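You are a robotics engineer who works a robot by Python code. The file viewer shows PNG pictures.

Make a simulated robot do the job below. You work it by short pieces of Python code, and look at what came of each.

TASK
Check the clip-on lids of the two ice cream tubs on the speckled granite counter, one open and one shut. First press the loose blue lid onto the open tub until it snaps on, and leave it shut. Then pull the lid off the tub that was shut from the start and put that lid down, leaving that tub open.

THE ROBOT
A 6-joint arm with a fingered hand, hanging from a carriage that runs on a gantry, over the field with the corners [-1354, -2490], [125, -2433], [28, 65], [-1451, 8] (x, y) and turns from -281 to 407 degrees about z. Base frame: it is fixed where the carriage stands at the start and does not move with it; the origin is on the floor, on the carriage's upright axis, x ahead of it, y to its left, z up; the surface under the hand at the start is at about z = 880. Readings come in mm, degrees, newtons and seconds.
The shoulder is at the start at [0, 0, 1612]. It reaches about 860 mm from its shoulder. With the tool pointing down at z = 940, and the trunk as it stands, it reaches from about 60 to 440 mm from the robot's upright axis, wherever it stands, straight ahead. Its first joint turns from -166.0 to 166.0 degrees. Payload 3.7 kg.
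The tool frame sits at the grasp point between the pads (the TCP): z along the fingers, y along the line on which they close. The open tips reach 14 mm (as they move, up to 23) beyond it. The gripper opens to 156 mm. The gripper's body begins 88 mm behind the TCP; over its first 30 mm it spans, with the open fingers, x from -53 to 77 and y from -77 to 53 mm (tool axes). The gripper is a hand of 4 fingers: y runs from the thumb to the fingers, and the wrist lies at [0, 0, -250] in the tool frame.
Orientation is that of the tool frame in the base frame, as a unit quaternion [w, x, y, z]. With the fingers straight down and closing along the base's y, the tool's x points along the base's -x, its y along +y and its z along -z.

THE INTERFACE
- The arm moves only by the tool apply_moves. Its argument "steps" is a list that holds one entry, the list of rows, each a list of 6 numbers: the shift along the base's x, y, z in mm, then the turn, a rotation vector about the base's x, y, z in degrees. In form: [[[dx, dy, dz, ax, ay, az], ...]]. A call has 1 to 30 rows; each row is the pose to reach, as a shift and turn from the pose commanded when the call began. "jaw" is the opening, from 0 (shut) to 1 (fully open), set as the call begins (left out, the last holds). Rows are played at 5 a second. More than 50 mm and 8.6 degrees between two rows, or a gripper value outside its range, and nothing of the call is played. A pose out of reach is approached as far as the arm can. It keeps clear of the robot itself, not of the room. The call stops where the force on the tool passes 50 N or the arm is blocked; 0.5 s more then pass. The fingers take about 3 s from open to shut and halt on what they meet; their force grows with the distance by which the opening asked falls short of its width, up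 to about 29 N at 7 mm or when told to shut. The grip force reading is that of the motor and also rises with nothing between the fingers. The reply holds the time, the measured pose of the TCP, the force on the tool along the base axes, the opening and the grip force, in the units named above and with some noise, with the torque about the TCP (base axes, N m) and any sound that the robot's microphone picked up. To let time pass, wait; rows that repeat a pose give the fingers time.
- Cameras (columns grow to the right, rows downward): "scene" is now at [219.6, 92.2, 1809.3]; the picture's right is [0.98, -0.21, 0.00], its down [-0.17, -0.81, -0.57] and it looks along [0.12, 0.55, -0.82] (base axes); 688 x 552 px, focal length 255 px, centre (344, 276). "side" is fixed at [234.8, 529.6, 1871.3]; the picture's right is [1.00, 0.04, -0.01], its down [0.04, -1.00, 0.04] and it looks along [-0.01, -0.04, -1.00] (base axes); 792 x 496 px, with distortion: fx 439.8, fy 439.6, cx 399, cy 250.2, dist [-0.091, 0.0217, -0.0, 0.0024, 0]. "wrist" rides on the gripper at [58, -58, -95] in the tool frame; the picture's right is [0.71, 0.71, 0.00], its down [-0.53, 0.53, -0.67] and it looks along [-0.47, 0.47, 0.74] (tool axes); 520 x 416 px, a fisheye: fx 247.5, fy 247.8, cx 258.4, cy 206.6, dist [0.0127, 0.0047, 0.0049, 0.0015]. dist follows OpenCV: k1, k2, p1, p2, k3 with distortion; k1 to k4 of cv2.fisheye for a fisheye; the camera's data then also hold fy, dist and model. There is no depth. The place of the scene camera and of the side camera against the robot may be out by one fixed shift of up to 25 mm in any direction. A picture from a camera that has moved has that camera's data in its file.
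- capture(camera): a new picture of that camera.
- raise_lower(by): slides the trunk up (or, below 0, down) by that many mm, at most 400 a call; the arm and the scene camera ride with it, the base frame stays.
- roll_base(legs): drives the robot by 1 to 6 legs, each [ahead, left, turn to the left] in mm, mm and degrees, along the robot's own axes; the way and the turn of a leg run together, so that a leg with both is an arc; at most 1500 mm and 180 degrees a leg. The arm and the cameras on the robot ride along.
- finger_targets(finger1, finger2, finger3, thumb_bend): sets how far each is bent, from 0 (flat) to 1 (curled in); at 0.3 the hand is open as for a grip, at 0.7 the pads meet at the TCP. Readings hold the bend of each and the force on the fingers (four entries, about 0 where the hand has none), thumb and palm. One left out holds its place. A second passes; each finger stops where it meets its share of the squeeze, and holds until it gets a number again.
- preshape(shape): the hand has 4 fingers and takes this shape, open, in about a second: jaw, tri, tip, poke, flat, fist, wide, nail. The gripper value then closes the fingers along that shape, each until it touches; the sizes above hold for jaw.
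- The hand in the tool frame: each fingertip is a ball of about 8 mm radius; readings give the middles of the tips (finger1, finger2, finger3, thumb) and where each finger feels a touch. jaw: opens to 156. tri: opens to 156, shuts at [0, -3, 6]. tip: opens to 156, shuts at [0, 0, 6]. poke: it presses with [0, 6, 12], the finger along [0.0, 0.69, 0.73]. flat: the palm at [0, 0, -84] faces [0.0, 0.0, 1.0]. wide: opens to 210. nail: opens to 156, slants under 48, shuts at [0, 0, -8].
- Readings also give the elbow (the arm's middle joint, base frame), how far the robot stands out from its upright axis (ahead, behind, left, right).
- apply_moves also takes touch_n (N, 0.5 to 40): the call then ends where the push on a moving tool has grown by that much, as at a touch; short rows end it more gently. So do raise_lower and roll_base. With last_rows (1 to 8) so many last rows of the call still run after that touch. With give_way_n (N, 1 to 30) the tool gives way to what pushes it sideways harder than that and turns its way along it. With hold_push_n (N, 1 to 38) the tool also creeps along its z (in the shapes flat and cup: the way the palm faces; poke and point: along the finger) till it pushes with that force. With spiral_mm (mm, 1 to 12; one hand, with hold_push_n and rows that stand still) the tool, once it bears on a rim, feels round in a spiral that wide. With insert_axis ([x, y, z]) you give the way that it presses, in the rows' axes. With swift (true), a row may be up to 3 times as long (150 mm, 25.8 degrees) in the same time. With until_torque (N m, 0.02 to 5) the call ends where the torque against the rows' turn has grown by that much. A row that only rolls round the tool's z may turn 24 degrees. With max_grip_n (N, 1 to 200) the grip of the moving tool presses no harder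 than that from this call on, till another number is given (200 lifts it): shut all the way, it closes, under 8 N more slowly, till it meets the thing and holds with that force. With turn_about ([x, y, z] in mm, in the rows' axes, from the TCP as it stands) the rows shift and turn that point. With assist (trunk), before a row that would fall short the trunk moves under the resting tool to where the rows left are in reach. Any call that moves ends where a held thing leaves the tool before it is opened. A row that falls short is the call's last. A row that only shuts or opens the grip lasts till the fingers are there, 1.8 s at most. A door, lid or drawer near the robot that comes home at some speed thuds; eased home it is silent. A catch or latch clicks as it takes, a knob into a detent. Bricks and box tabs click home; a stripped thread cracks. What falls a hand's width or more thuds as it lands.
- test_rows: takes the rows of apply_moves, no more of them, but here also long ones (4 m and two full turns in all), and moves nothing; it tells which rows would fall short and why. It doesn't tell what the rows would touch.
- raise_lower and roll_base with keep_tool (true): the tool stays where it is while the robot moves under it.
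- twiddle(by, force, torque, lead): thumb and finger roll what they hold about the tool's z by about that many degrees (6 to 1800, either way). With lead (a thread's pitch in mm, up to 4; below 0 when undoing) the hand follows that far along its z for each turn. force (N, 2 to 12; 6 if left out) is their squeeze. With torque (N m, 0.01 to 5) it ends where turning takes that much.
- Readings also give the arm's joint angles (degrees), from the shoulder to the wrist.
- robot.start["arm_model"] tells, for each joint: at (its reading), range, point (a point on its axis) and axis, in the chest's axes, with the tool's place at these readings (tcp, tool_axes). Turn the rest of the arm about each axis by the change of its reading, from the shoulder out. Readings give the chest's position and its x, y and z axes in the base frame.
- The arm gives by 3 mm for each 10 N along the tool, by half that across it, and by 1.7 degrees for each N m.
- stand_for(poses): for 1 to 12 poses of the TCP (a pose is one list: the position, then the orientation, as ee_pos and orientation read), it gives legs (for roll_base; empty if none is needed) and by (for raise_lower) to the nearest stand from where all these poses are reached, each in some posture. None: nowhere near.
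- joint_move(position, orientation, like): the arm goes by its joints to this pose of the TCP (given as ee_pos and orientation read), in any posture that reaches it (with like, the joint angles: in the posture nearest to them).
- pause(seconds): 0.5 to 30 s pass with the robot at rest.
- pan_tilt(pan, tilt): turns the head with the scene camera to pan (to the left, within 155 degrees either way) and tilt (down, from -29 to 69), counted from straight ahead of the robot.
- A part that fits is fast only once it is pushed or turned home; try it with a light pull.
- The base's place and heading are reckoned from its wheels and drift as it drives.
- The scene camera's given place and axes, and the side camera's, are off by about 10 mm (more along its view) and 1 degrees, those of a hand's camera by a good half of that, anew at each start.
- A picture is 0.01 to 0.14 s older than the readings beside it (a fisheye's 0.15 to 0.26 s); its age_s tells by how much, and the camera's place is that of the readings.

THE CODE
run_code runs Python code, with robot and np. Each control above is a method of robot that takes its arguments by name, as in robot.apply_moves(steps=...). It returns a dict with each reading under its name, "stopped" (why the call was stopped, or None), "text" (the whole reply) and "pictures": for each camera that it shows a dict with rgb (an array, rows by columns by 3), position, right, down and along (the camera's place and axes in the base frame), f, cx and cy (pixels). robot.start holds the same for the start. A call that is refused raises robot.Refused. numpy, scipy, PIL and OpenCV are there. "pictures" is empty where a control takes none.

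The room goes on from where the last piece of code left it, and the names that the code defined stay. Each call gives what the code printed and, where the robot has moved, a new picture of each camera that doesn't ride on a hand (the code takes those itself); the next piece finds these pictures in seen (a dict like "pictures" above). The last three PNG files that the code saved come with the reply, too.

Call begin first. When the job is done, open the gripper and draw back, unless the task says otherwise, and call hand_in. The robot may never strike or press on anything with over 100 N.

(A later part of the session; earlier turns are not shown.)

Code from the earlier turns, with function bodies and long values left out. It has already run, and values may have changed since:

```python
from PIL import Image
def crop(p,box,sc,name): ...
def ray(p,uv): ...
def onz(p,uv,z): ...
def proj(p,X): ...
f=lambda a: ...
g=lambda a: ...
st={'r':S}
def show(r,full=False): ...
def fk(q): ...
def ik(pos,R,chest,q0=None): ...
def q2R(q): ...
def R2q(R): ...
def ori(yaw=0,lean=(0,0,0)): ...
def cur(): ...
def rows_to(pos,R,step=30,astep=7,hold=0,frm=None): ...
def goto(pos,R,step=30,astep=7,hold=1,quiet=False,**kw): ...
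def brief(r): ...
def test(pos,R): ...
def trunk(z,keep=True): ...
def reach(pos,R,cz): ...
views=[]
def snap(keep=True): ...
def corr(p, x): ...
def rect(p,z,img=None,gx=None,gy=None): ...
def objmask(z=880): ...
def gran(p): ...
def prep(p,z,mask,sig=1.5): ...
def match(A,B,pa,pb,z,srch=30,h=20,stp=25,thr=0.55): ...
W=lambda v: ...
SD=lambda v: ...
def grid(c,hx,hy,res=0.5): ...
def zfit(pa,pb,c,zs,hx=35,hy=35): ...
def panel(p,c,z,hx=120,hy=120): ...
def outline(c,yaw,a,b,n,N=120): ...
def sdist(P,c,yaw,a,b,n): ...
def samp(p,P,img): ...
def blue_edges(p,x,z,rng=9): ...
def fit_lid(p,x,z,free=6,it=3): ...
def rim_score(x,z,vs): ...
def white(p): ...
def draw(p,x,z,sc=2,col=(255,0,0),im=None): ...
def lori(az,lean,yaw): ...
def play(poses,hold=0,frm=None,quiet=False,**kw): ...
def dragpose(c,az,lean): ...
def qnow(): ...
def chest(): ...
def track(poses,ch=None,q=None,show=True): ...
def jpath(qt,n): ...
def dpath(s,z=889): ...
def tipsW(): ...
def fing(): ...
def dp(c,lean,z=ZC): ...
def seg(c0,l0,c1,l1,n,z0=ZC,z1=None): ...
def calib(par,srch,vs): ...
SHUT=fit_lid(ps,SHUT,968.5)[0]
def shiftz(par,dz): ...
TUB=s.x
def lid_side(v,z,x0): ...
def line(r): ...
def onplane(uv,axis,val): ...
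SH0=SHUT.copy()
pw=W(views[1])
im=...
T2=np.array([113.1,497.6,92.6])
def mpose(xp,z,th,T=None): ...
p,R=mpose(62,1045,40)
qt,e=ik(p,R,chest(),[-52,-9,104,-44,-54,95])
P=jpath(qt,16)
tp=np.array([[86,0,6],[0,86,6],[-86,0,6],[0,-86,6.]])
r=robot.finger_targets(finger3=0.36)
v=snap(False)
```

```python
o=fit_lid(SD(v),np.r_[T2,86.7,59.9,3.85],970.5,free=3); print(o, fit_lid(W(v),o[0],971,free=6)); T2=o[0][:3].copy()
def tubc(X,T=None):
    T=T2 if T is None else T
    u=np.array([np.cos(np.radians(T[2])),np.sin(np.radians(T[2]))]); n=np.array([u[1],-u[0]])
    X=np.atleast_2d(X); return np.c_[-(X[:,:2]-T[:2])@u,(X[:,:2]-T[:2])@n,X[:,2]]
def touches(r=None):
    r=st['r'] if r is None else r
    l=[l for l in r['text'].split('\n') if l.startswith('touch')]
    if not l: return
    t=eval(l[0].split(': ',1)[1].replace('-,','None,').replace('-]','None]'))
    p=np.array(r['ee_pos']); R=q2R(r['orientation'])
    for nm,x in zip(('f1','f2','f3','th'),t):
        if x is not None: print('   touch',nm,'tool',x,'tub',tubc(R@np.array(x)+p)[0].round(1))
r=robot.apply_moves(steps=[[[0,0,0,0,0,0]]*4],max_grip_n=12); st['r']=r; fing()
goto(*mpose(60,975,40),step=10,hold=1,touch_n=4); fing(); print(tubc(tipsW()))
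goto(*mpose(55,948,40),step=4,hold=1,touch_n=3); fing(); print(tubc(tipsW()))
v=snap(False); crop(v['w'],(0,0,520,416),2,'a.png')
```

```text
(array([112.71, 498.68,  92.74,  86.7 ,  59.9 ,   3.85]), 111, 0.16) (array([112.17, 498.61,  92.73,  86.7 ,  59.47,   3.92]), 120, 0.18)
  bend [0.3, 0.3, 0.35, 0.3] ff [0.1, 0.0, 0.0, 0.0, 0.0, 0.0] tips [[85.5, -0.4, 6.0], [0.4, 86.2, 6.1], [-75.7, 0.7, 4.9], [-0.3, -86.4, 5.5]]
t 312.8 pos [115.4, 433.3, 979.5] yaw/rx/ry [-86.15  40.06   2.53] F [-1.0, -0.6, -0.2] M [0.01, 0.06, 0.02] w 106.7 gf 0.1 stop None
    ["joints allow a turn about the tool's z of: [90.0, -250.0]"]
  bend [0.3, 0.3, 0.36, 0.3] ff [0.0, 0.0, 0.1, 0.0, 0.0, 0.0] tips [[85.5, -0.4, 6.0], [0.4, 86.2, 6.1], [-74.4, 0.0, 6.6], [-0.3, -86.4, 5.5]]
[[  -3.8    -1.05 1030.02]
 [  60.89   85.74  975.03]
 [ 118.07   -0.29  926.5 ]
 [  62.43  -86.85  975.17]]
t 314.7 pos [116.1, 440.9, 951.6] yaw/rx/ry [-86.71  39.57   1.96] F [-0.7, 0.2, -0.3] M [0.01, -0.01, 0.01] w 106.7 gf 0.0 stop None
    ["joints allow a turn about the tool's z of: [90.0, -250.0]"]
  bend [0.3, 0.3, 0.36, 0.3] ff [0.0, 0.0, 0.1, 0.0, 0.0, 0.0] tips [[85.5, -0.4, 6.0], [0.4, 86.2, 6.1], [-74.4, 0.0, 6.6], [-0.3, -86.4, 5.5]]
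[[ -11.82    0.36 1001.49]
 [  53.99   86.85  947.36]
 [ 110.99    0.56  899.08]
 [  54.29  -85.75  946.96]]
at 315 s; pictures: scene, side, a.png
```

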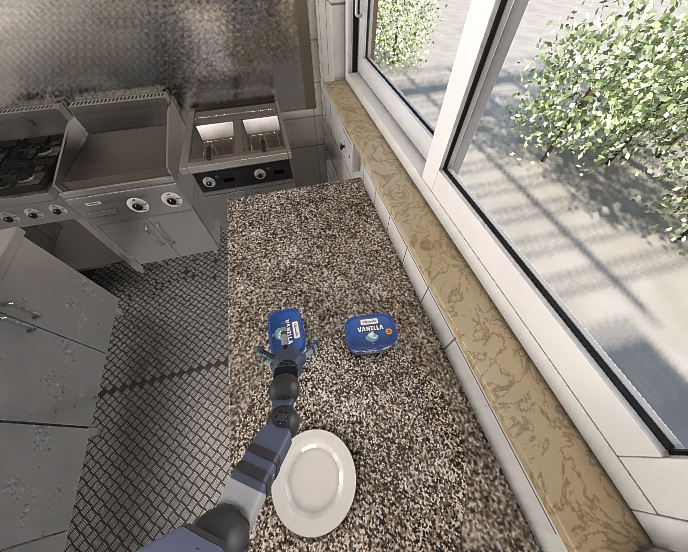

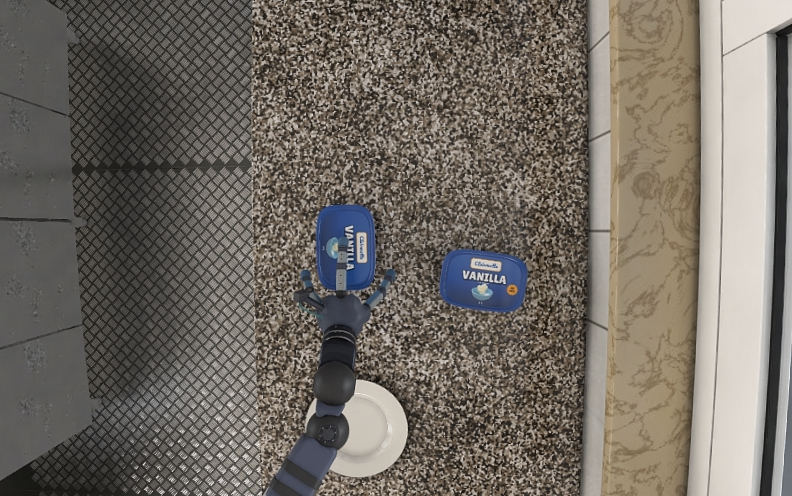

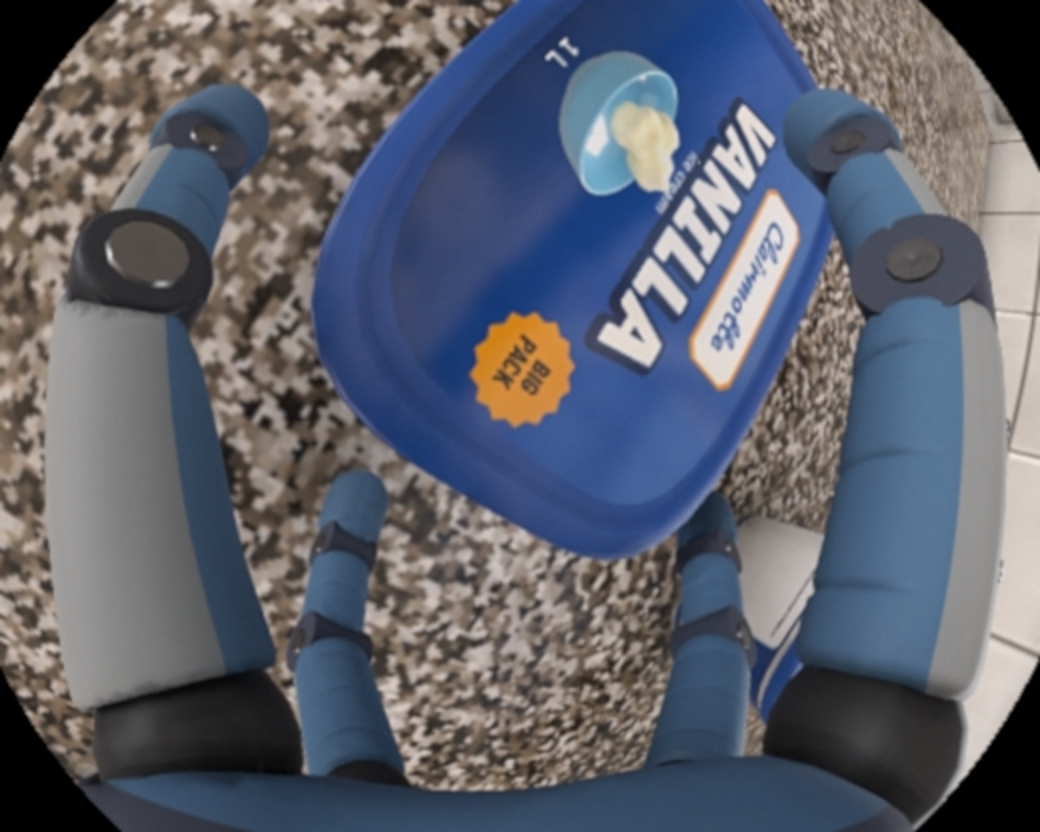

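```python
goto(*mpose(33,947.5,40),step=4,hold=2,touch_n=3); print(tubc(tipsW()))
r=robot.finger_targets(finger2=0.62,thumb_bend=0.62); r=robot.pause(seconds=1.5); brief(r); fing(); touches(); print(tubc(tipsW()))
v=snap(False); crop(v['w'],(0,0,520,416),2,'a.png')
```

```text
t 316.9 pos [114.0, 461.2, 952.2] yaw/rx/ry [-86.68  40.23   1.99] F [0.1, -0.4, -0.3] M [0.0, 0.02, 0.01] w 106.7 gf 0.1 stop None
    ['mean force: [0.02, -0.17, -0.09]', "joints allow a turn about the tool's z of: [90.0, -250.0]"]
[[ -31.61   -0.78 1002.89]
 [  33.57   85.72  948.03]
 [  90.     -0.55  899.07]
 [  33.86  -86.88  947.58]]
t 320.0 pos [113.0, 461.7, 953.1] yaw/rx/ry [-86.48  40.23   2.07] F [-0.9, 0.3, -0.4] M [0.02, 0.03, 0.05] w 85.4 gf 10.0 stop None
    ['mean force: [-0.9, -0.13, 0.05]', 'touch: [-, [1.1, 64.7, -19.4], -, [3.4, -50.1, -11.2]]']
  bend [0.3, 0.38, 0.36, 0.35] ff [0.0, 9.6, 0.0, 0.0, 10.9, 0.0] tips [[85.5, -0.4, 6.0], [0.0, 68.9, 9.7], [-74.4, 0.0, 6.6], [0.8, -51.9, 12.9]]
   touch f2 tool [1.1, 64.7, -19.4] tub [ 48.7  63.2 968.8]
   touch th tool [3.4, -50.1, -11.2] tub [ 41.5 -51.6 963.7]
[[ -32.16   -1.99 1003.79]
 [  30.75   67.46  945.95]
 [  89.45   -1.34  899.97]
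 [  27.95  -53.33  943.59]]
at 320 s; pictures: scene, side, a.png
```

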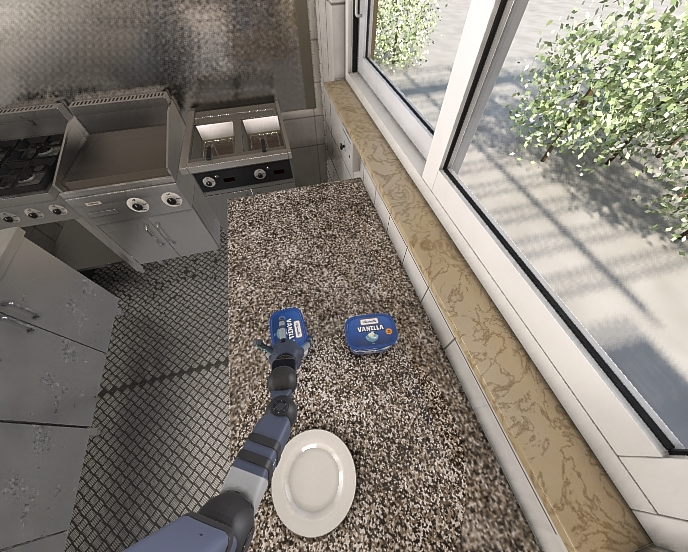

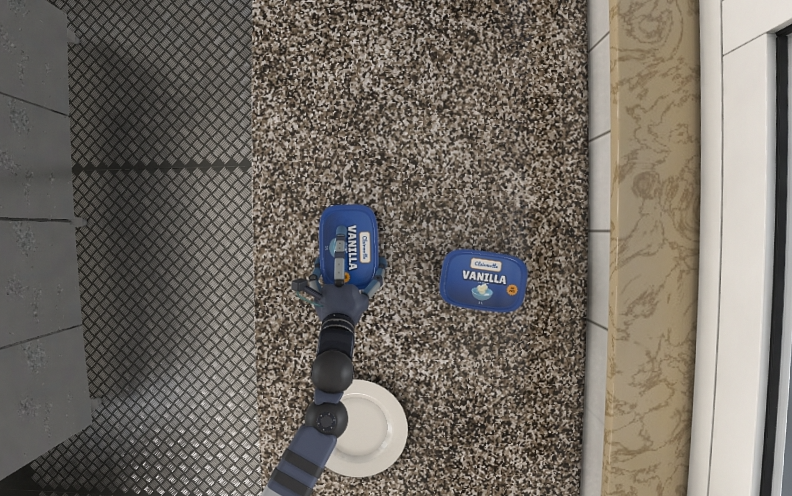

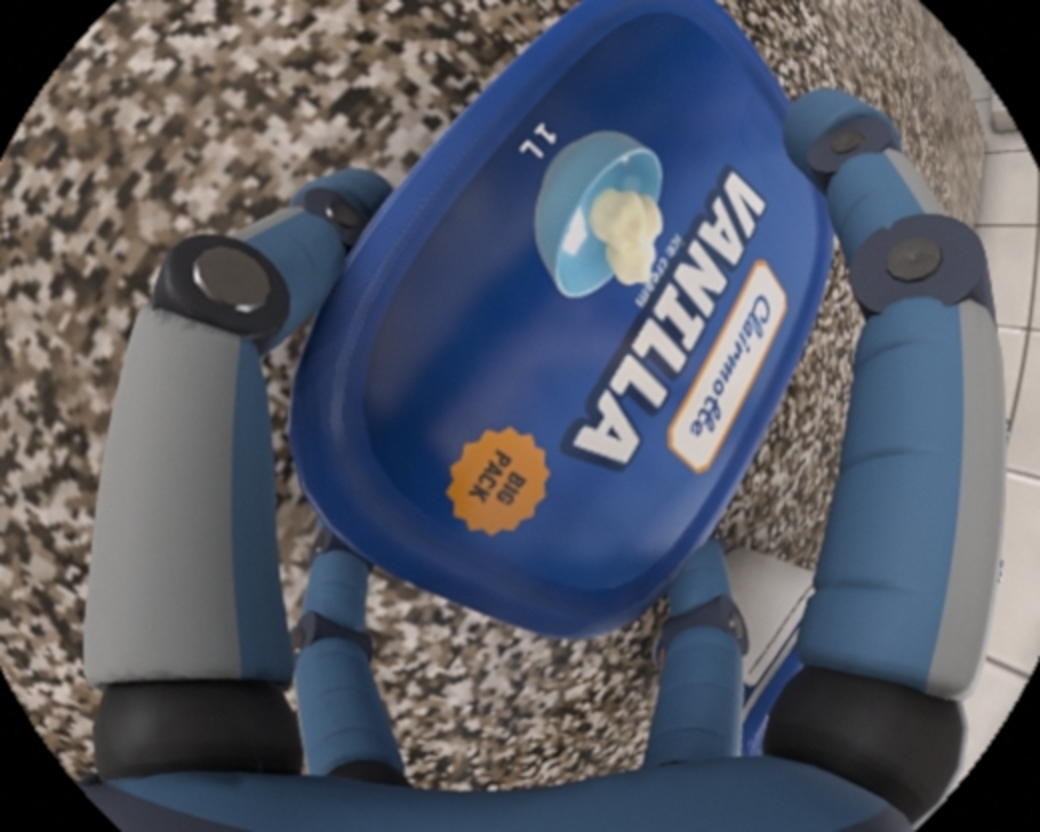

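```python
def ft(wait=0.6,show=True,**kw):
    r=robot.finger_targets(**kw); 
    if wait: 
        h=[l for l in r['text'].split('\n') if l.startswith('heard')]
        if h: print(h)
        r=robot.pause(seconds=wait)
    st['r']=r
    if show: line(r); fing(); touches()
    return r
ft(finger2=0.35,thumb_bend=0.35,wait=1.0)
ft(finger2=0.39,thumb_bend=0.37,show=False)
ft(finger2=0.42,thumb_bend=0.39)
ft(finger2=0.44,thumb_bend=0.44)
r=robot.apply_moves(steps=[[[0,0,0,0,0,0]]*3],max_grip_n=200); st['r']=r
ft(finger2=0.46,thumb_bend=0.46)
ft(finger2=0.48,thumb_bend=0.48)
print(tubc(tipsW()))
v=snap(False); crop(v['w'],(0,0,520,416),2,'a.png')
```

```text
[113.3, 460.6, 953.7] [40.17  1.56  0.63] F ['[-0.01, 0.15, 0.28]'] M [-0.01, 0.02, 0.01] ff [0.0, 0.1, 0.0, 0.0, 0.0, 0.1] [] 
  bend [0.3, 0.35, 0.36, 0.35] ff [0.0, 0.1, 0.0, 0.0, 0.0, 0.1] tips [[85.5, -0.4, 6.0], [0.4, 76.9, 5.5], [-74.4, 0.0, 6.6], [0.1, -76.2, 5.6]]
[113.2, 460.7, 953.8] [40.09  1.48  0.63] F ['[0.2, 0.07, 0.01]'] M [0.0, -0.03, -0.02] ff [0.0, 0.0, 0.1, 0.0, 0.1, 0.1] [] 
  bend [0.3, 0.41, 0.36, 0.38] ff [0.0, 0.0, 0.1, 0.0, 0.1, 0.1] tips [[85.5, -0.4, 6.0], [0.0, 64.2, 6.5], [-74.4, 0.0, 6.6], [0.1, -67.7, 6.3]]
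[112.4, 460.3, 953.8] [40.02  1.4   0.63] F ['[-0.21, 0.28, 0.3]'] M [0.02, -0.01, 0.01] ff [0.0, 2.6, 0.0, 0.0, 3.8, 0.0] [] 
  bend [0.3, 0.43, 0.36, 0.41] ff [0.0, 2.6, 0.0, 0.0, 3.8, 0.0] tips [[85.5, -0.4, 6.0], [0.4, 61.4, 5.6], [-74.4, 0.0, 6.6], [-0.1, -58.4, 6.2]]
   touch f2 tool [0.8, 54.7, 6.2] tub [ 33.8  52.6 949.8]
   touch th tool [1.3, -53.2, 5.6] tub [ 33.6 -55.3 950.1]
[114.6, 460.8, 953.4] [40.17  1.73  0.63] F ['[1.58, -1.04, 0.82]'] M [0.0, 0.11, 0.02] ff [0.1, 8.3, 0.0, 0.0, 6.4, 0.0] [] 
  bend [0.3, 0.44, 0.36, 0.39] ff [0.1, 8.3, 0.0, 0.0, 6.4, 0.0] tips [[85.5, -0.4, 6.0], [-0.1, 58.7, 5.5], [-74.4, 0.0, 6.6], [1.0, -59.8, 7.7]]
   touch f2 tool [-0.1, 52.5, 5.9] tub [ 34.2  52.6 948.8]
   touch th tool [1.8, -55.2, 4.2] tub [ 33.9 -55.1 951.4]
[114.3, 461.1, 953.0] [40.1   1.31  0.47] F ['[0.02, 0.22, -0.17]'] M [-0.01, -0.03, -0.12] ff [0.0, 8.6, 0.0, 0.1, 8.0, 0.0] [] 
  bend [0.3, 0.44, 0.36, 0.4] ff [0.0, 8.6, 0.0, 0.1, 8.0, 0.0] tips [[85.5, -0.4, 6.0], [-0.1, 58.7, 5.5], [-74.4, 0.0, 6.6], [0.3, -59.7, 6.1]]
   touch f2 tool [0.6, 54.1, 6.0] tub [ 33.5  53.9 949.1]
   touch th tool [0.8, -54.7, 3.8] tub [ 34.3 -54.9 950.3]
[[ -31.64   -0.55 1003.5 ]
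 [  34.42   58.53  949.04]
 [  90.26   -0.17  900.01]
 [  33.18  -59.86  948.21]]
at 332 s; pictures: scene, side, a.png
```

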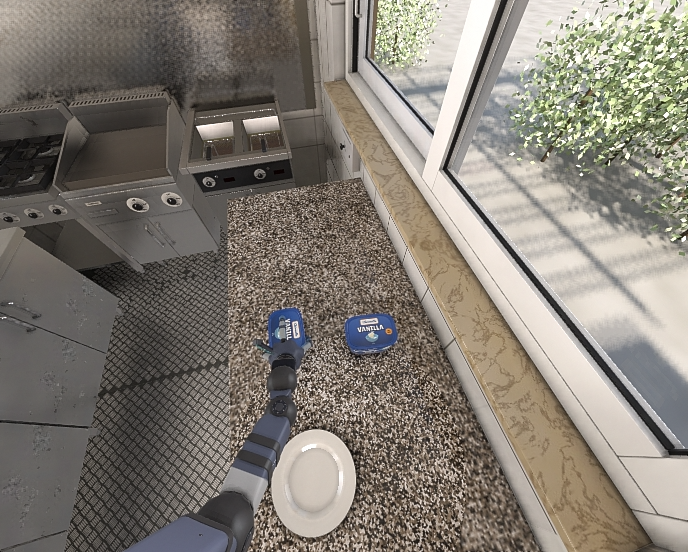

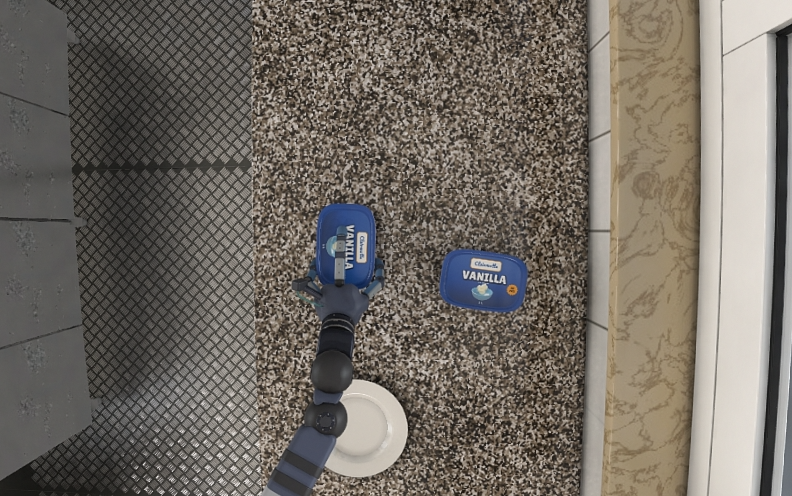

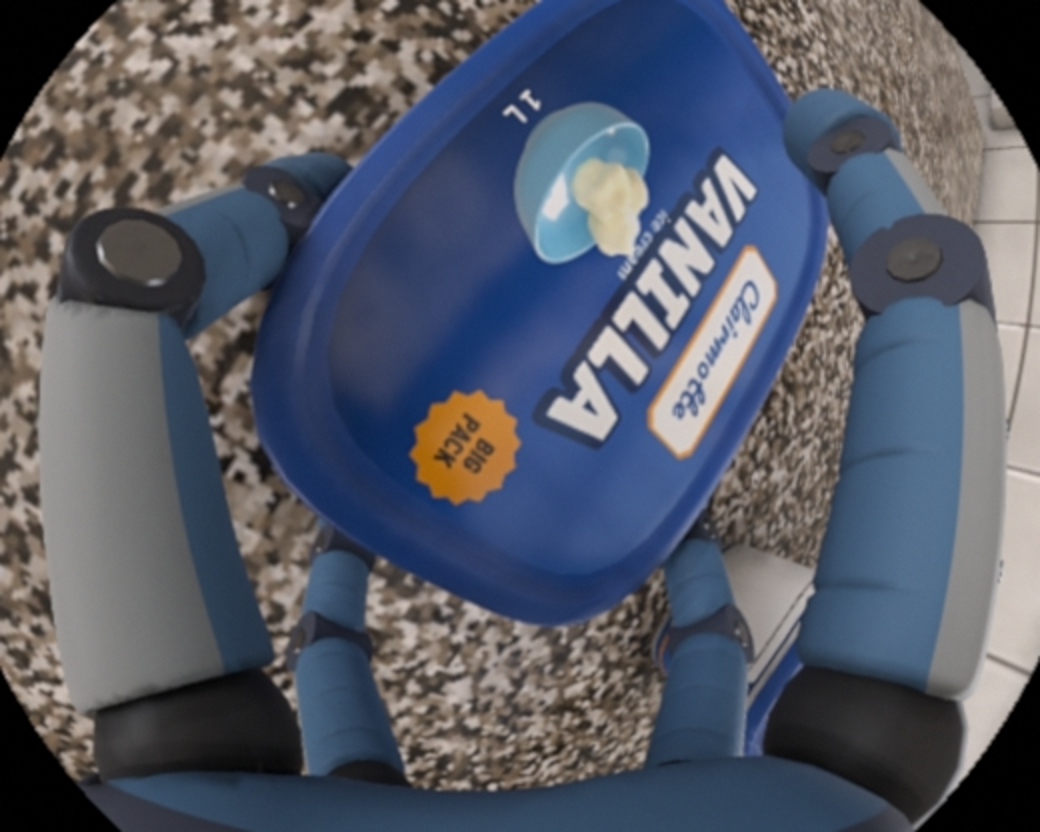

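```python
ft(finger2=0.52,thumb_bend=0.52,wait=1.0)
ft(finger2=0.60,thumb_bend=0.60,wait=1.0)
for i in range(6):
    r=robot.apply_moves(steps=[[[0,0,-0.6,0,0,0],[0,0,-1.2,0,0,0],[0,0,-1.2,0,0,0],[0,0,-1.2,0,0,0]]]); line(r); touches()
r=robot.pause(seconds=2); line(r); fing(); touches(); print(tubc(tipsW()))
```

```text
[112.3, 460.8, 953.1] [40.1   1.31  0.63] F ['[-2.05, -1.2, 0.66]'] M [0.03, 0.06, 0.08] ff [0.0, 10.7, 0.0, 0.0, 12.7, 0.0] [] 
  bend [0.3, 0.43, 0.36, 0.4] ff [0.0, 10.7, 0.0, 0.0, 12.7, 0.0] tips [[85.5, -0.4, 6.0], [-0.2, 60.2, 6.0], [-74.4, 0.0, 6.6], [-0.3, -56.8, 7.8]]
   touch f2 tool [0.1, 55.8, 5.8] tub [ 34.1  53.6 949.1]
   touch th tool [0.8, -52.1, 6.2] tub [ 33.1 -54.3 948.5]
[112.6, 460.9, 953.1] [40.2   1.4   0.55] F ['[-1.19, -0.88, 0.84]'] M [0.0, 0.01, -0.01] ff [0.0, 8.8, 0.0, 0.0, 10.4, 0.0] [] 
  bend [0.3, 0.42, 0.36, 0.4] ff [0.0, 8.8, 0.0, 0.0, 10.4, 0.0] tips [[85.5, -0.4, 6.0], [0.3, 62.4, 6.0], [-74.4, 0.0, 6.6], [-0.1, -56.4, 8.2]]
   touch f2 tool [2.0, 56.2, 6.2] tub [ 32.4  54.3 949.9]
   touch th tool [0.8, -51.3, 7.2] tub [ 32.3 -53.2 947.9]
[113.4, 461.3, 953.5] [40.25  1.48  0.47] F ['[-1.78, -1.11, 4.64]'] M [-0.01, 0.09, -0.02] ff [0.0, 8.6, 0.1, 0.1, 10.7, 0.1] [] 
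   touch f2 tool [0.8, 56.6, 8.4] tub [ 31.5  55.5 947.8]
   touch th tool [1.0, -50.9, 7.0] tub [ 31.9 -52.  948.7]
[113.3, 460.7, 953.1] [40.35  1.57  0.55] F ['[-3.1, -0.75, 5.77]'] M [0.03, 0.1, -0.03] ff [0.1, 8.5, 0.1, 0.0, 11.2, 0.1] [] 
   touch f2 tool [0.6, 56.6, 6.6] tub [ 33.3  55.4 948.6]
   touch th tool [0.2, -51.1, 6.7] tub [ 33.4 -52.3 948. ]
[113.4, 461.0, 952.7] [40.32  1.73  0.63] F ['[-3.56, -3.69, 8.87]'] M [0.06, 0.13, -0.03] ff [0.0, 8.3, 0.1, 0.1, 11.4, 0.1] [] 
   touch f2 tool [2.3, 56.9, 6.8] tub [ 31.5  55.8 949. ]
   touch th tool [1.1, -50.7, 9.1] tub [ 31.  -51.8 946.5]
[113.2, 460.8, 952.4] [40.27  1.65  0.55] F ['[-3.4, -4.42, 10.95]'] M [0.03, 0.13, -0.01] ff [0.0, 8.3, 0.0, 0.0, 11.7, 0.0] [] 
   touch f2 tool [1.8, 55.8, 6.8] tub [ 32.2  54.5 948.4]
   touch th tool [1.5, -51.3, 7.8] tub [ 31.6 -52.6 947.4]
[113.7, 461.8, 952.4] [40.27  1.65  0.55] F ['[-3.04, -4.05, 10.43]'] M [0.07, 0.09, -0.02] ff [0.1, 8.2, 0.0, 0.1, 11.7, 0.0] [] 
   touch f2 tool [1.5, 55.8, 7.7] tub [ 30.8  55.  947.5]
   touch th tool [1.2, -51.3, 7.9] tub [ 30.8 -52.1 947.1]
[113.7, 460.8, 949.9] [40.53  1.41  0.47] F ['[-1.89, -5.02, 11.07]'] M [0.02, 0.1, 0.0] ff [0.0, 8.7, 0.0, 0.0, 10.8, 0.0] [] 
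   touch f2 tool [2.5, 56.1, 6.8] tub [ 31.8  55.3 946.6]
   touch th tool [0.6, -51.0, 8.4] tub [ 31.8 -51.8 943.7]
[113.7, 460.8, 949.8] [40.53  1.41  0.47] F ['[-1.95, -4.84, 10.38]'] M [0.05, 0.07, 0.05] ff [0.1, 8.6, 0.0, 0.1, 10.9, 0.0] [] 
  bend [0.3, 0.42, 0.36, 0.4] ff [0.1, 8.6, 0.0, 0.1, 10.9, 0.0] tips [[85.5, -0.4, 6.0], [2.1, 63.1, 7.9], [-74.4, 0.0, 6.6], [-0.1, -56.4, 8.2]]
   touch f2 tool [1.8, 56.1, 7.0] tub [ 32.2  55.3 945.9]
   touch th tool [1.1, -51.3, 8.2] tub [ 31.5 -52.1 944.1]
[[ -30.98   -1.15 1000.83]
 [  31.41   62.33  945.42]
 [  90.12   -0.82  896.41]
 [  32.4   -57.17  943.27]]
at 344 s; pictures: scene, side
```

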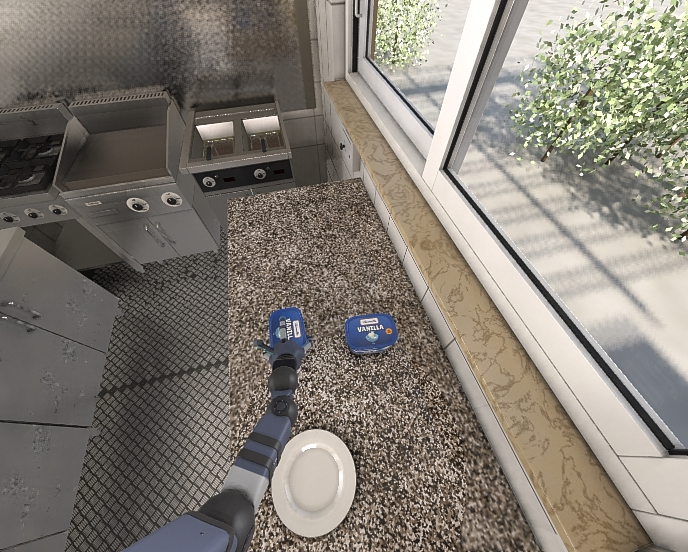

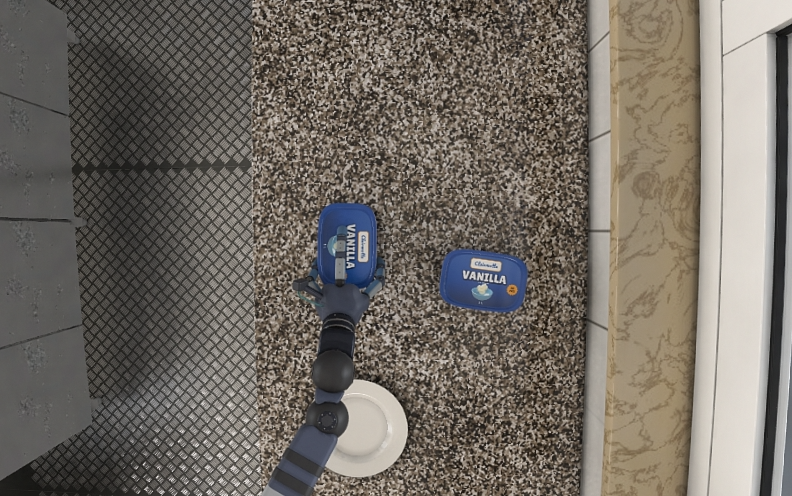

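```python
r=robot.apply_moves(steps=[[[0,0,1,0,0,0],[0,0,2,0,0,0],[0,0,3,0,0,0],[0,0,3.5,0,0,0]]]); line(r)
ft(finger2=0.33,thumb_bend=0.33,wait=1.0,show=False)
goto(*mpose(33,955,38),step=3,astep=1,hold=2)
r=robot.preshape(shape='tip'); r=robot.pause(seconds=0.8); brief(r); fing()
v=snap(False); o=fit_lid(SD(v),np.r_[T2,86.7,59.9,3.85],970.5,free=3); print(o); T2=o[0][:3].copy()
goto(*mpose(32,950,38),step=2,astep=1,hold=2,touch_n=3); goto(*mpose(32,950,38),hold=2); print(tubc(tipsW()))
r=robot.apply_moves(steps=[[[0,0,0,0,0,0]]*10],jaw=0.5,max_grip_n=12); line(r); fing(); touches()
r=robot.apply_moves(steps=[[[0,0,0,0,0,0]]*8],jaw=0.3,max_grip_n=200); line(r); fing(); touches(); print(tubc(tipsW()))
v=snap(False); crop(v['w'],(0,0,520,416),2,'a.png')
```

```text
[112.9, 461.6, 951.3] [40.27  1.48  0.72] F [-2.3, -0.7, 3.0] M [0.06, -0.01, 0.04] ff [0.0, 8.6, 0.0, 0.0, 10.4, 0.0] [] 
t 348.1 pos [114.5, 463.0, 960.3] yaw/rx/ry [-86.82  37.9    2.29] F [0.0, -0.1, 1.0] M [-0.01, 0.01, -0.03] w 102.6 gf 0.0 stop None
    ['mean force: [0.48, -0.05, -0.04]', "joints allow a turn about the tool's z of: [90.0, -250.0]"]
t 349.8 pos [114.4, 462.8, 960.2] yaw/rx/ry [-86.82  37.9    2.29] F [0.1, -0.2, -1.4] M [-0.04, 0.0, -0.01] w 154.3 gf 0.2 stop None
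    ['mean force: [-0.21, 0.06, 0.23]']
  bend [0.04, 0.3, 0.0, 0.3] ff [0.0, 0.0, 0.1, 0.0, 0.0, 0.0] tips [[113.1, -0.1, -10.2], [-0.2, 86.3, 5.4], [-115.1, 0.4, -10.9], [0.3, -85.7, 6.4]]
(array([116.11, 502.06,  90.65,  86.7 ,  59.9 ,   3.85]), 92, 0.15)
t 351.7 pos [116.8, 467.1, 955.2] yaw/rx/ry [-88.7   37.79   0.79] F [1.1, -0.4, 0.0] M [-0.02, 0.03, 0.01] w 154.3 gf 0.0 stop None
    ['mean force: [0.08, -0.13, -0.25]', "joints allow a turn about the tool's z of: [90.0, -250.0]"]
t 352.4 pos [117.0, 465.6, 953.7] yaw/rx/ry [-89.15  38.3    0.47] F [-0.1, 0.5, -0.2] M [-0.01, -0.03, -0.01] w 154.3 gf 0.0 stop None
    ['mean force: [0.53, 0.15, 0.25]', "joints allow a turn about the tool's z of: [90.0, -250.0]"]
[[ -45.96    0.27 1031.81]
 [  33.25   86.78  949.43]
 [ 133.55    0.97  890.91]
 [  32.29  -85.22  948.77]]
[117.3, 465.4, 953.4] [38.2   0.45 -1.44] F ['[0.13, -0.31, -0.14]'] M [0.05, -0.16, -0.06] ff [0.1, 13.8, 0.1, 0.0, 13.2, 0.0] [] stopped in row 1: the held thing left the tool; the commanded pose is now the measured one
  bend [0.17, 0.45, 0.16, 0.42] ff [0.1, 13.8, 0.1, 0.0, 13.2, 0.0] tips [[100.5, 0.3, -1.1], [0.4, 58.5, 6.0], [-101.5, -0.2, -1.4], [0.1, -62.8, 5.6]]
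   touch f2 tool [0.5, 53.4, 6.2] tub [ 32.6  54.2 949.2]
   touch th tool [1.4, -58.9, -14.2] tub [ 44.2 -58.2 965. ]
[116.6, 464.7, 952.4] [38.3   0.54 -1.36] F ['[0.37, -0.38, 0.03]'] M [0.0, -0.12, -0.05] ff [0.0, 27.3, 0.0, 0.0, 26.8, 0.0] ['pop'] 
  bend [0.27, 0.45, 0.27, 0.41] ff [0.0, 27.3, 0.0, 0.0, 26.8, 0.0] tips [[90.3, -0.4, 4.8], [0.5, 55.9, 6.1], [-89.8, -0.3, 4.9], [-0.2, -60.8, 6.6]]
   touch f2 tool [-0.4, 52.1, 5.4] tub [ 34.4  52.2 948.2]
   touch th tool [-0.6, -55.8, 5.9] tub [ 34.1 -55.7 947. ]
[[ -36.48   -0.56 1004.6 ]
 [  33.28   56.    948.28]
 [ 104.8     0.04  892.89]
 [  33.33  -60.7   946.71]]
at 357 s; pictures: scene, side, a.png
```

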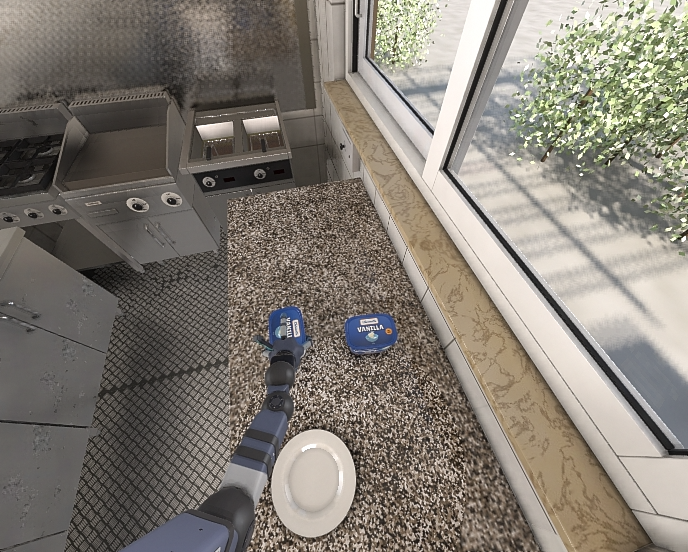

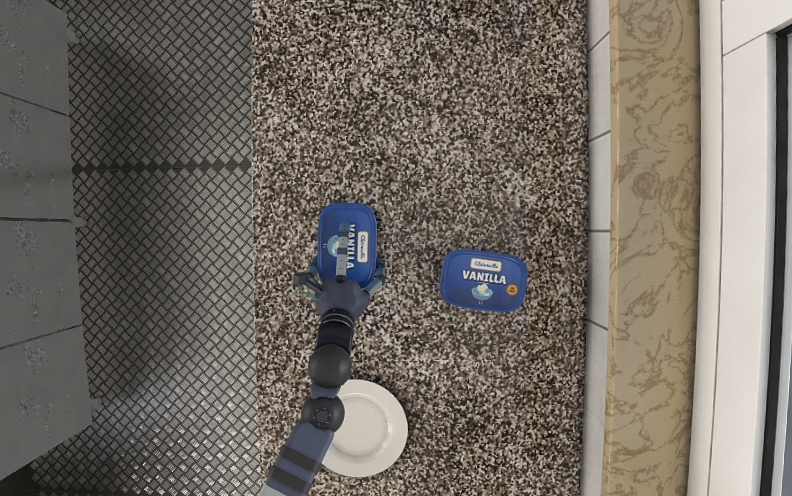

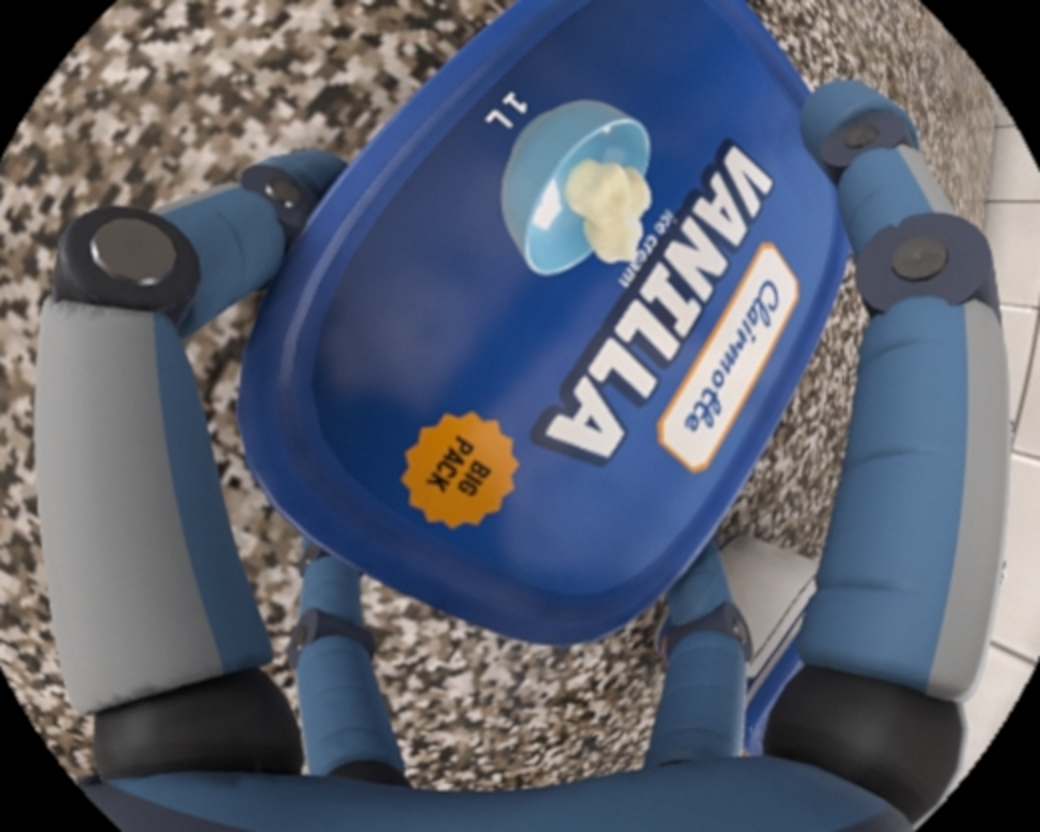

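```python
r=robot.apply_moves(steps=[[[0,0,0,0,0,0]]*4],max_grip_n=8); line(r); touches()
r=robot.apply_moves(steps=[[[0,0,0.5*k,0,0,0] for k in range(1,7)]+[[0,0,3,0,0,0]]*2],jaw=1.0); line(r); fing()
goto(*mpose(45,965,38),step=5,hold=0,touch_n=3)
goto(*mpose(62,1045,40),step=12,hold=1)
v=snap(False); o=fit_lid(SD(v),np.r_[T2,86.7,59.9,3.85],970.5,free=3); print(o, fit_lid(W(v),o[0],971,free=6))
crop(v['w'],(0,0,520,416),2,'a.png')
sc_=robot.capture(camera='scene')['pictures']['scene']; crop(sc_,(245,290,410,375),7,'b.png')
```

```text
[116.6, 464.8, 952.6] [38.3   0.54 -1.53] F ['[1.05, -0.24, -0.05]'] M [0.01, -0.1, -0.04] ff [0.0, 9.3, 0.0, 0.1, 8.4, 0.0] [] 
   touch f2 tool [-0.8, 51.3, 6.2] tub [ 34.3  51.4 947.5]
   touch th tool [0.1, -57.4, 5.8] tub [ 33.3 -57.3 947.8]
[118.2, 465.7, 954.1] [38.3   0.87 -1.53] F ['[0.1, 0.02, 0.27]'] M [0.02, -0.02, -0.04] ff [0.0, 0.0, 0.0, 0.0, 0.0, 0.0] [] 
  bend [0.03, 0.3, 0.1, 0.3] ff [0.0, 0.0, 0.0, 0.0, 0.0, 0.0] tips [[113.7, 0.3, -11.4], [-0.1, 85.9, 6.4], [-108.2, 0.0, -4.8], [0.0, -86.3, 6.5]]
t 362.6 pos [114.4, 453.8, 971.0] yaw/rx/ry [-89.41  38.3    0.2 ] F [-0.3, -0.2, -0.2] M [-0.01, -0.02, -0.02] w 155.4 gf 0.1 stop None
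    ["joints allow a turn about the tool's z of: [90.0, -250.0]"]
t 364.4 pos [116.3, 434.6, 1051.1] yaw/rx/ry [-88.9   39.76   0.66] F [-0.3, 0.7, 0.4] M [0.04, -0.02, 0.05] w 155.4 gf 0.0 stop None
    ["joints allow a turn about the tool's z of: [70.0, -260.0]"]
(array([114.53, 502.48,  90.04,  86.7 ,  59.9 ,   3.85]), 111, 0.15) (array([115.5 , 501.49,  89.97,  86.14,  59.12,   3.92]), 120, 0.16)
at 365 s; pictures: scene, side, a.png, b.png
```

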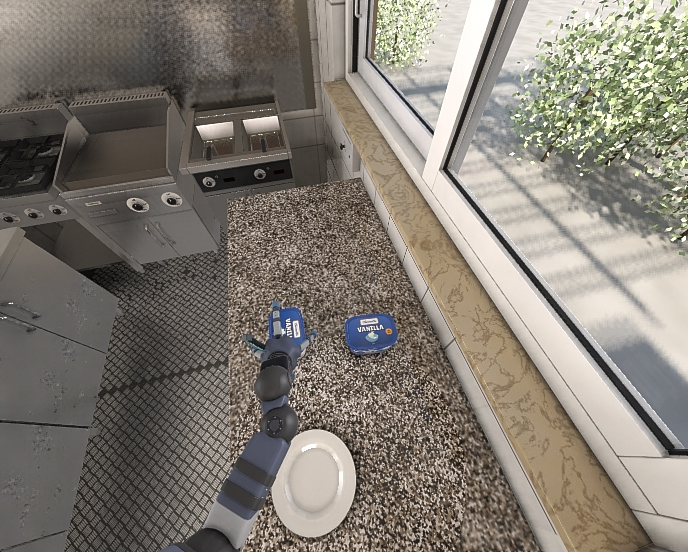

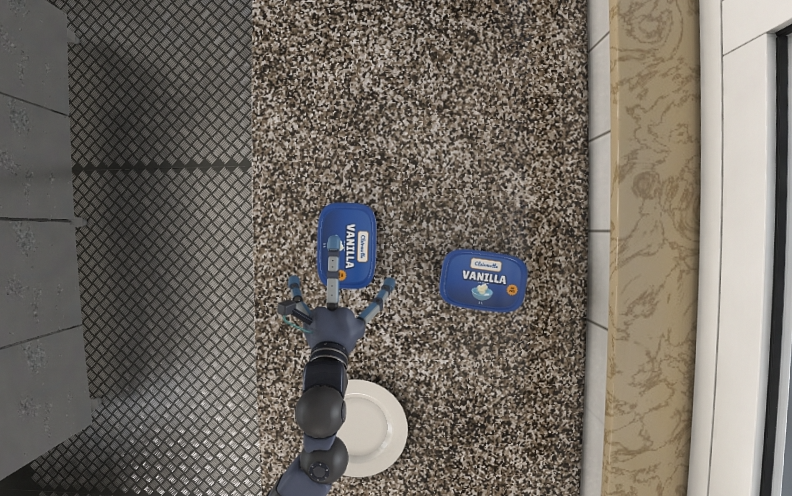

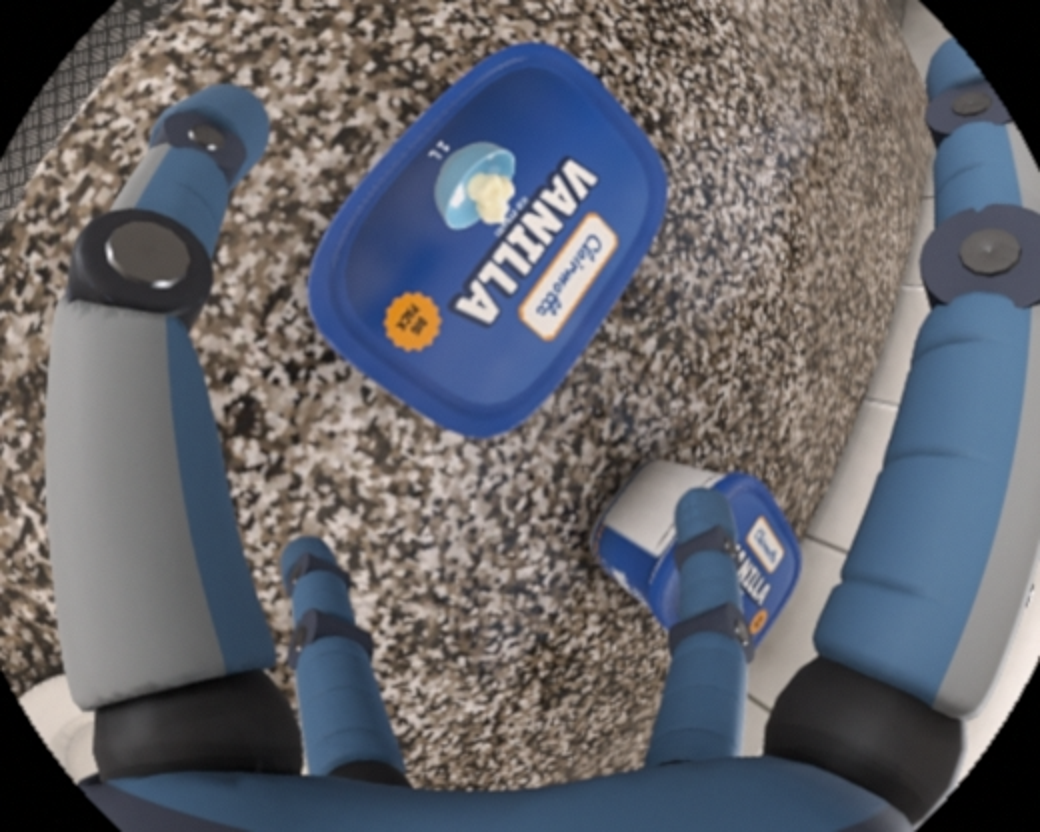

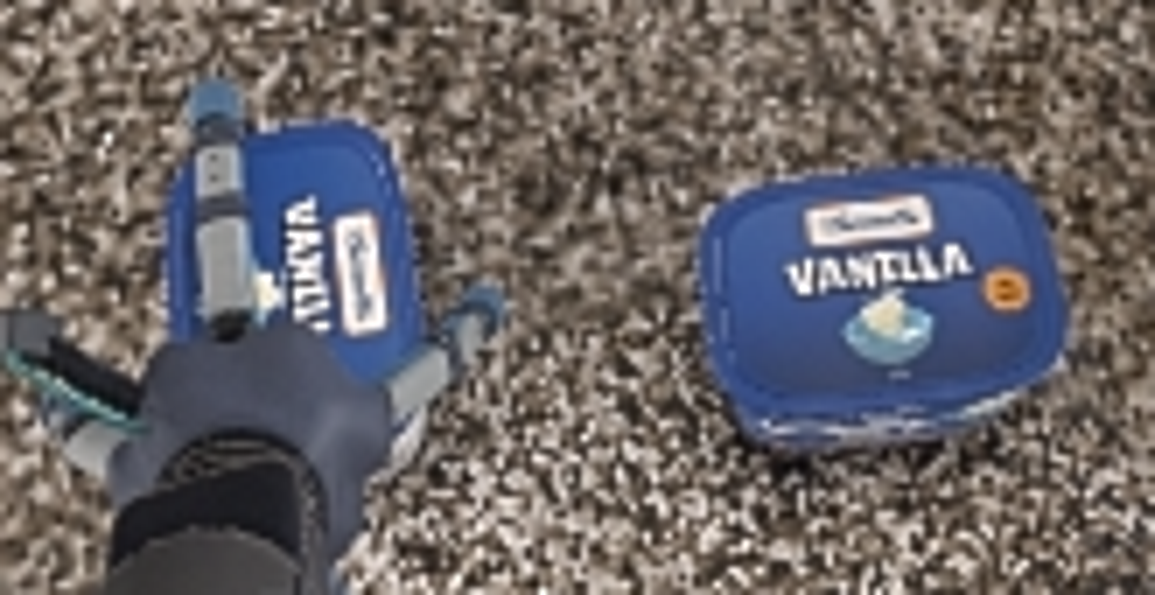

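```python
C2=np.array([114.7,502.2]); Y2=-90.0
qt,e=ik([*C2,1120],ori(Y2),chest(),[-78.9,28,81,0,-110,77]); print(qt,e)
P=jpath(qt,16); tp=np.array([[114,0,-11],[0,86,6],[-114,0,-11],[0,-86,6.]])
print([round((tp@b.T+a)[:,2].min()) for a,b in P])
assert min((tp@b.T+a)[:,2].min() for a,b in P)>984
r=play(P,hold=2); print(qnow())
trunk(1500,keep=False)
v=snap(False); o=fit_lid(W(v),np.r_[C2,90,86.7,59.7,3.9],971,free=6); print(o,fit_lid(SD(v),o[0],970.5,free=3))
crop(v['w'],(0,0,520,416),2,'a.png')
track([([*C2,974],ori(Y2))]); 
for cz in (1560,1590):
    track([(np.r_[C2+(np.array([400,240])-C2)*s+np.array([30,30])*4*s*(1-s),1050],ori(-90+90*s)) for s in np.linspace(0,1,5)],ch=np.array([25.3,62,cz]))
print(reach([400,240,897],ori(0),1430))
```

```text
[ -78.6    27.51   81.7     0.01 -109.21   78.6 ] 4.0157177192196606e-13
[987, 990, 993, 998, 1003, 1010, 1018, 1027, 1037, 1047, 1059, 1068, 1078, 1089, 1101, 1114]
t 368.6 pos [115.5, 502.9, 1119.1] yaw/rx/ry [-90.08  -0.16   0.  ] F [0.0, 0.7, 0.3] M [-0.02, -0.01, -0.02] w 155.4 gf 0.1 stop None
    ['mean force: [-0.41, -0.46, -0.06]', "joints allow a turn about the tool's z of: [90.0, -250.0]"]
[ -78.5   27.6   81.7    0.  -109.4   78.4]
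t 370.4 pos [117.1, 503.0, 1019.3] yaw/rx/ry [-90.08   0.     0.  ] F [0.1, -0.2, 0.1] M [0.02, -0.01, -0.02] w 155.4 gf 0.1 stop None
chest [26.1, 62.4, 1499.8] [-78.4, 27.7, 0.0, 81.5, 0.0, -109.3, 78.4]
(array([114.66, 500.75,  89.94,  87.11,  59.79,   3.9 ]), 111, 0.14) (array([114.48, 502.4 ,  89.97,  87.11,  59.79,   3.9 ]), 71, 0.38)
[[ -78.6   26.1   74.3    0.  -100.5   78.6    0. ]]
[[ -78.5   26.5   77.2    0.  -103.6   78.5    0. ]
 [ -65.2   24.3   80.8    0.  -105.1   42.7    0. ]
 [ -52.3   22.7   83.3    0.  -106.1    7.3    0. ]
 [ -39.2   21.4   85.5    0.  -106.9  -28.3    0. ]
 [ -25.4   20.3   87.1    0.  -107.5  -64.6    0. ]]
[[ -78.5   26.2   71.2    0.   -97.4   78.5    0. ]
 [ -65.2   23.9   75.     0.   -98.9   42.7    0. ]
 [ -52.3   22.2   77.7    0.   -99.9    7.3    0. ]
 [ -39.2   20.8   80.     0.  -100.8  -28.3    0. ]
 [ -25.4   19.7   81.7    0.  -101.4  -64.6    0. ]]
(array([ -25.26,   19.78,   83.07,    0.01, -102.85,  -64.74]), np.float64(0.0))
at 371 s; pictures: scene, side, a.png
```

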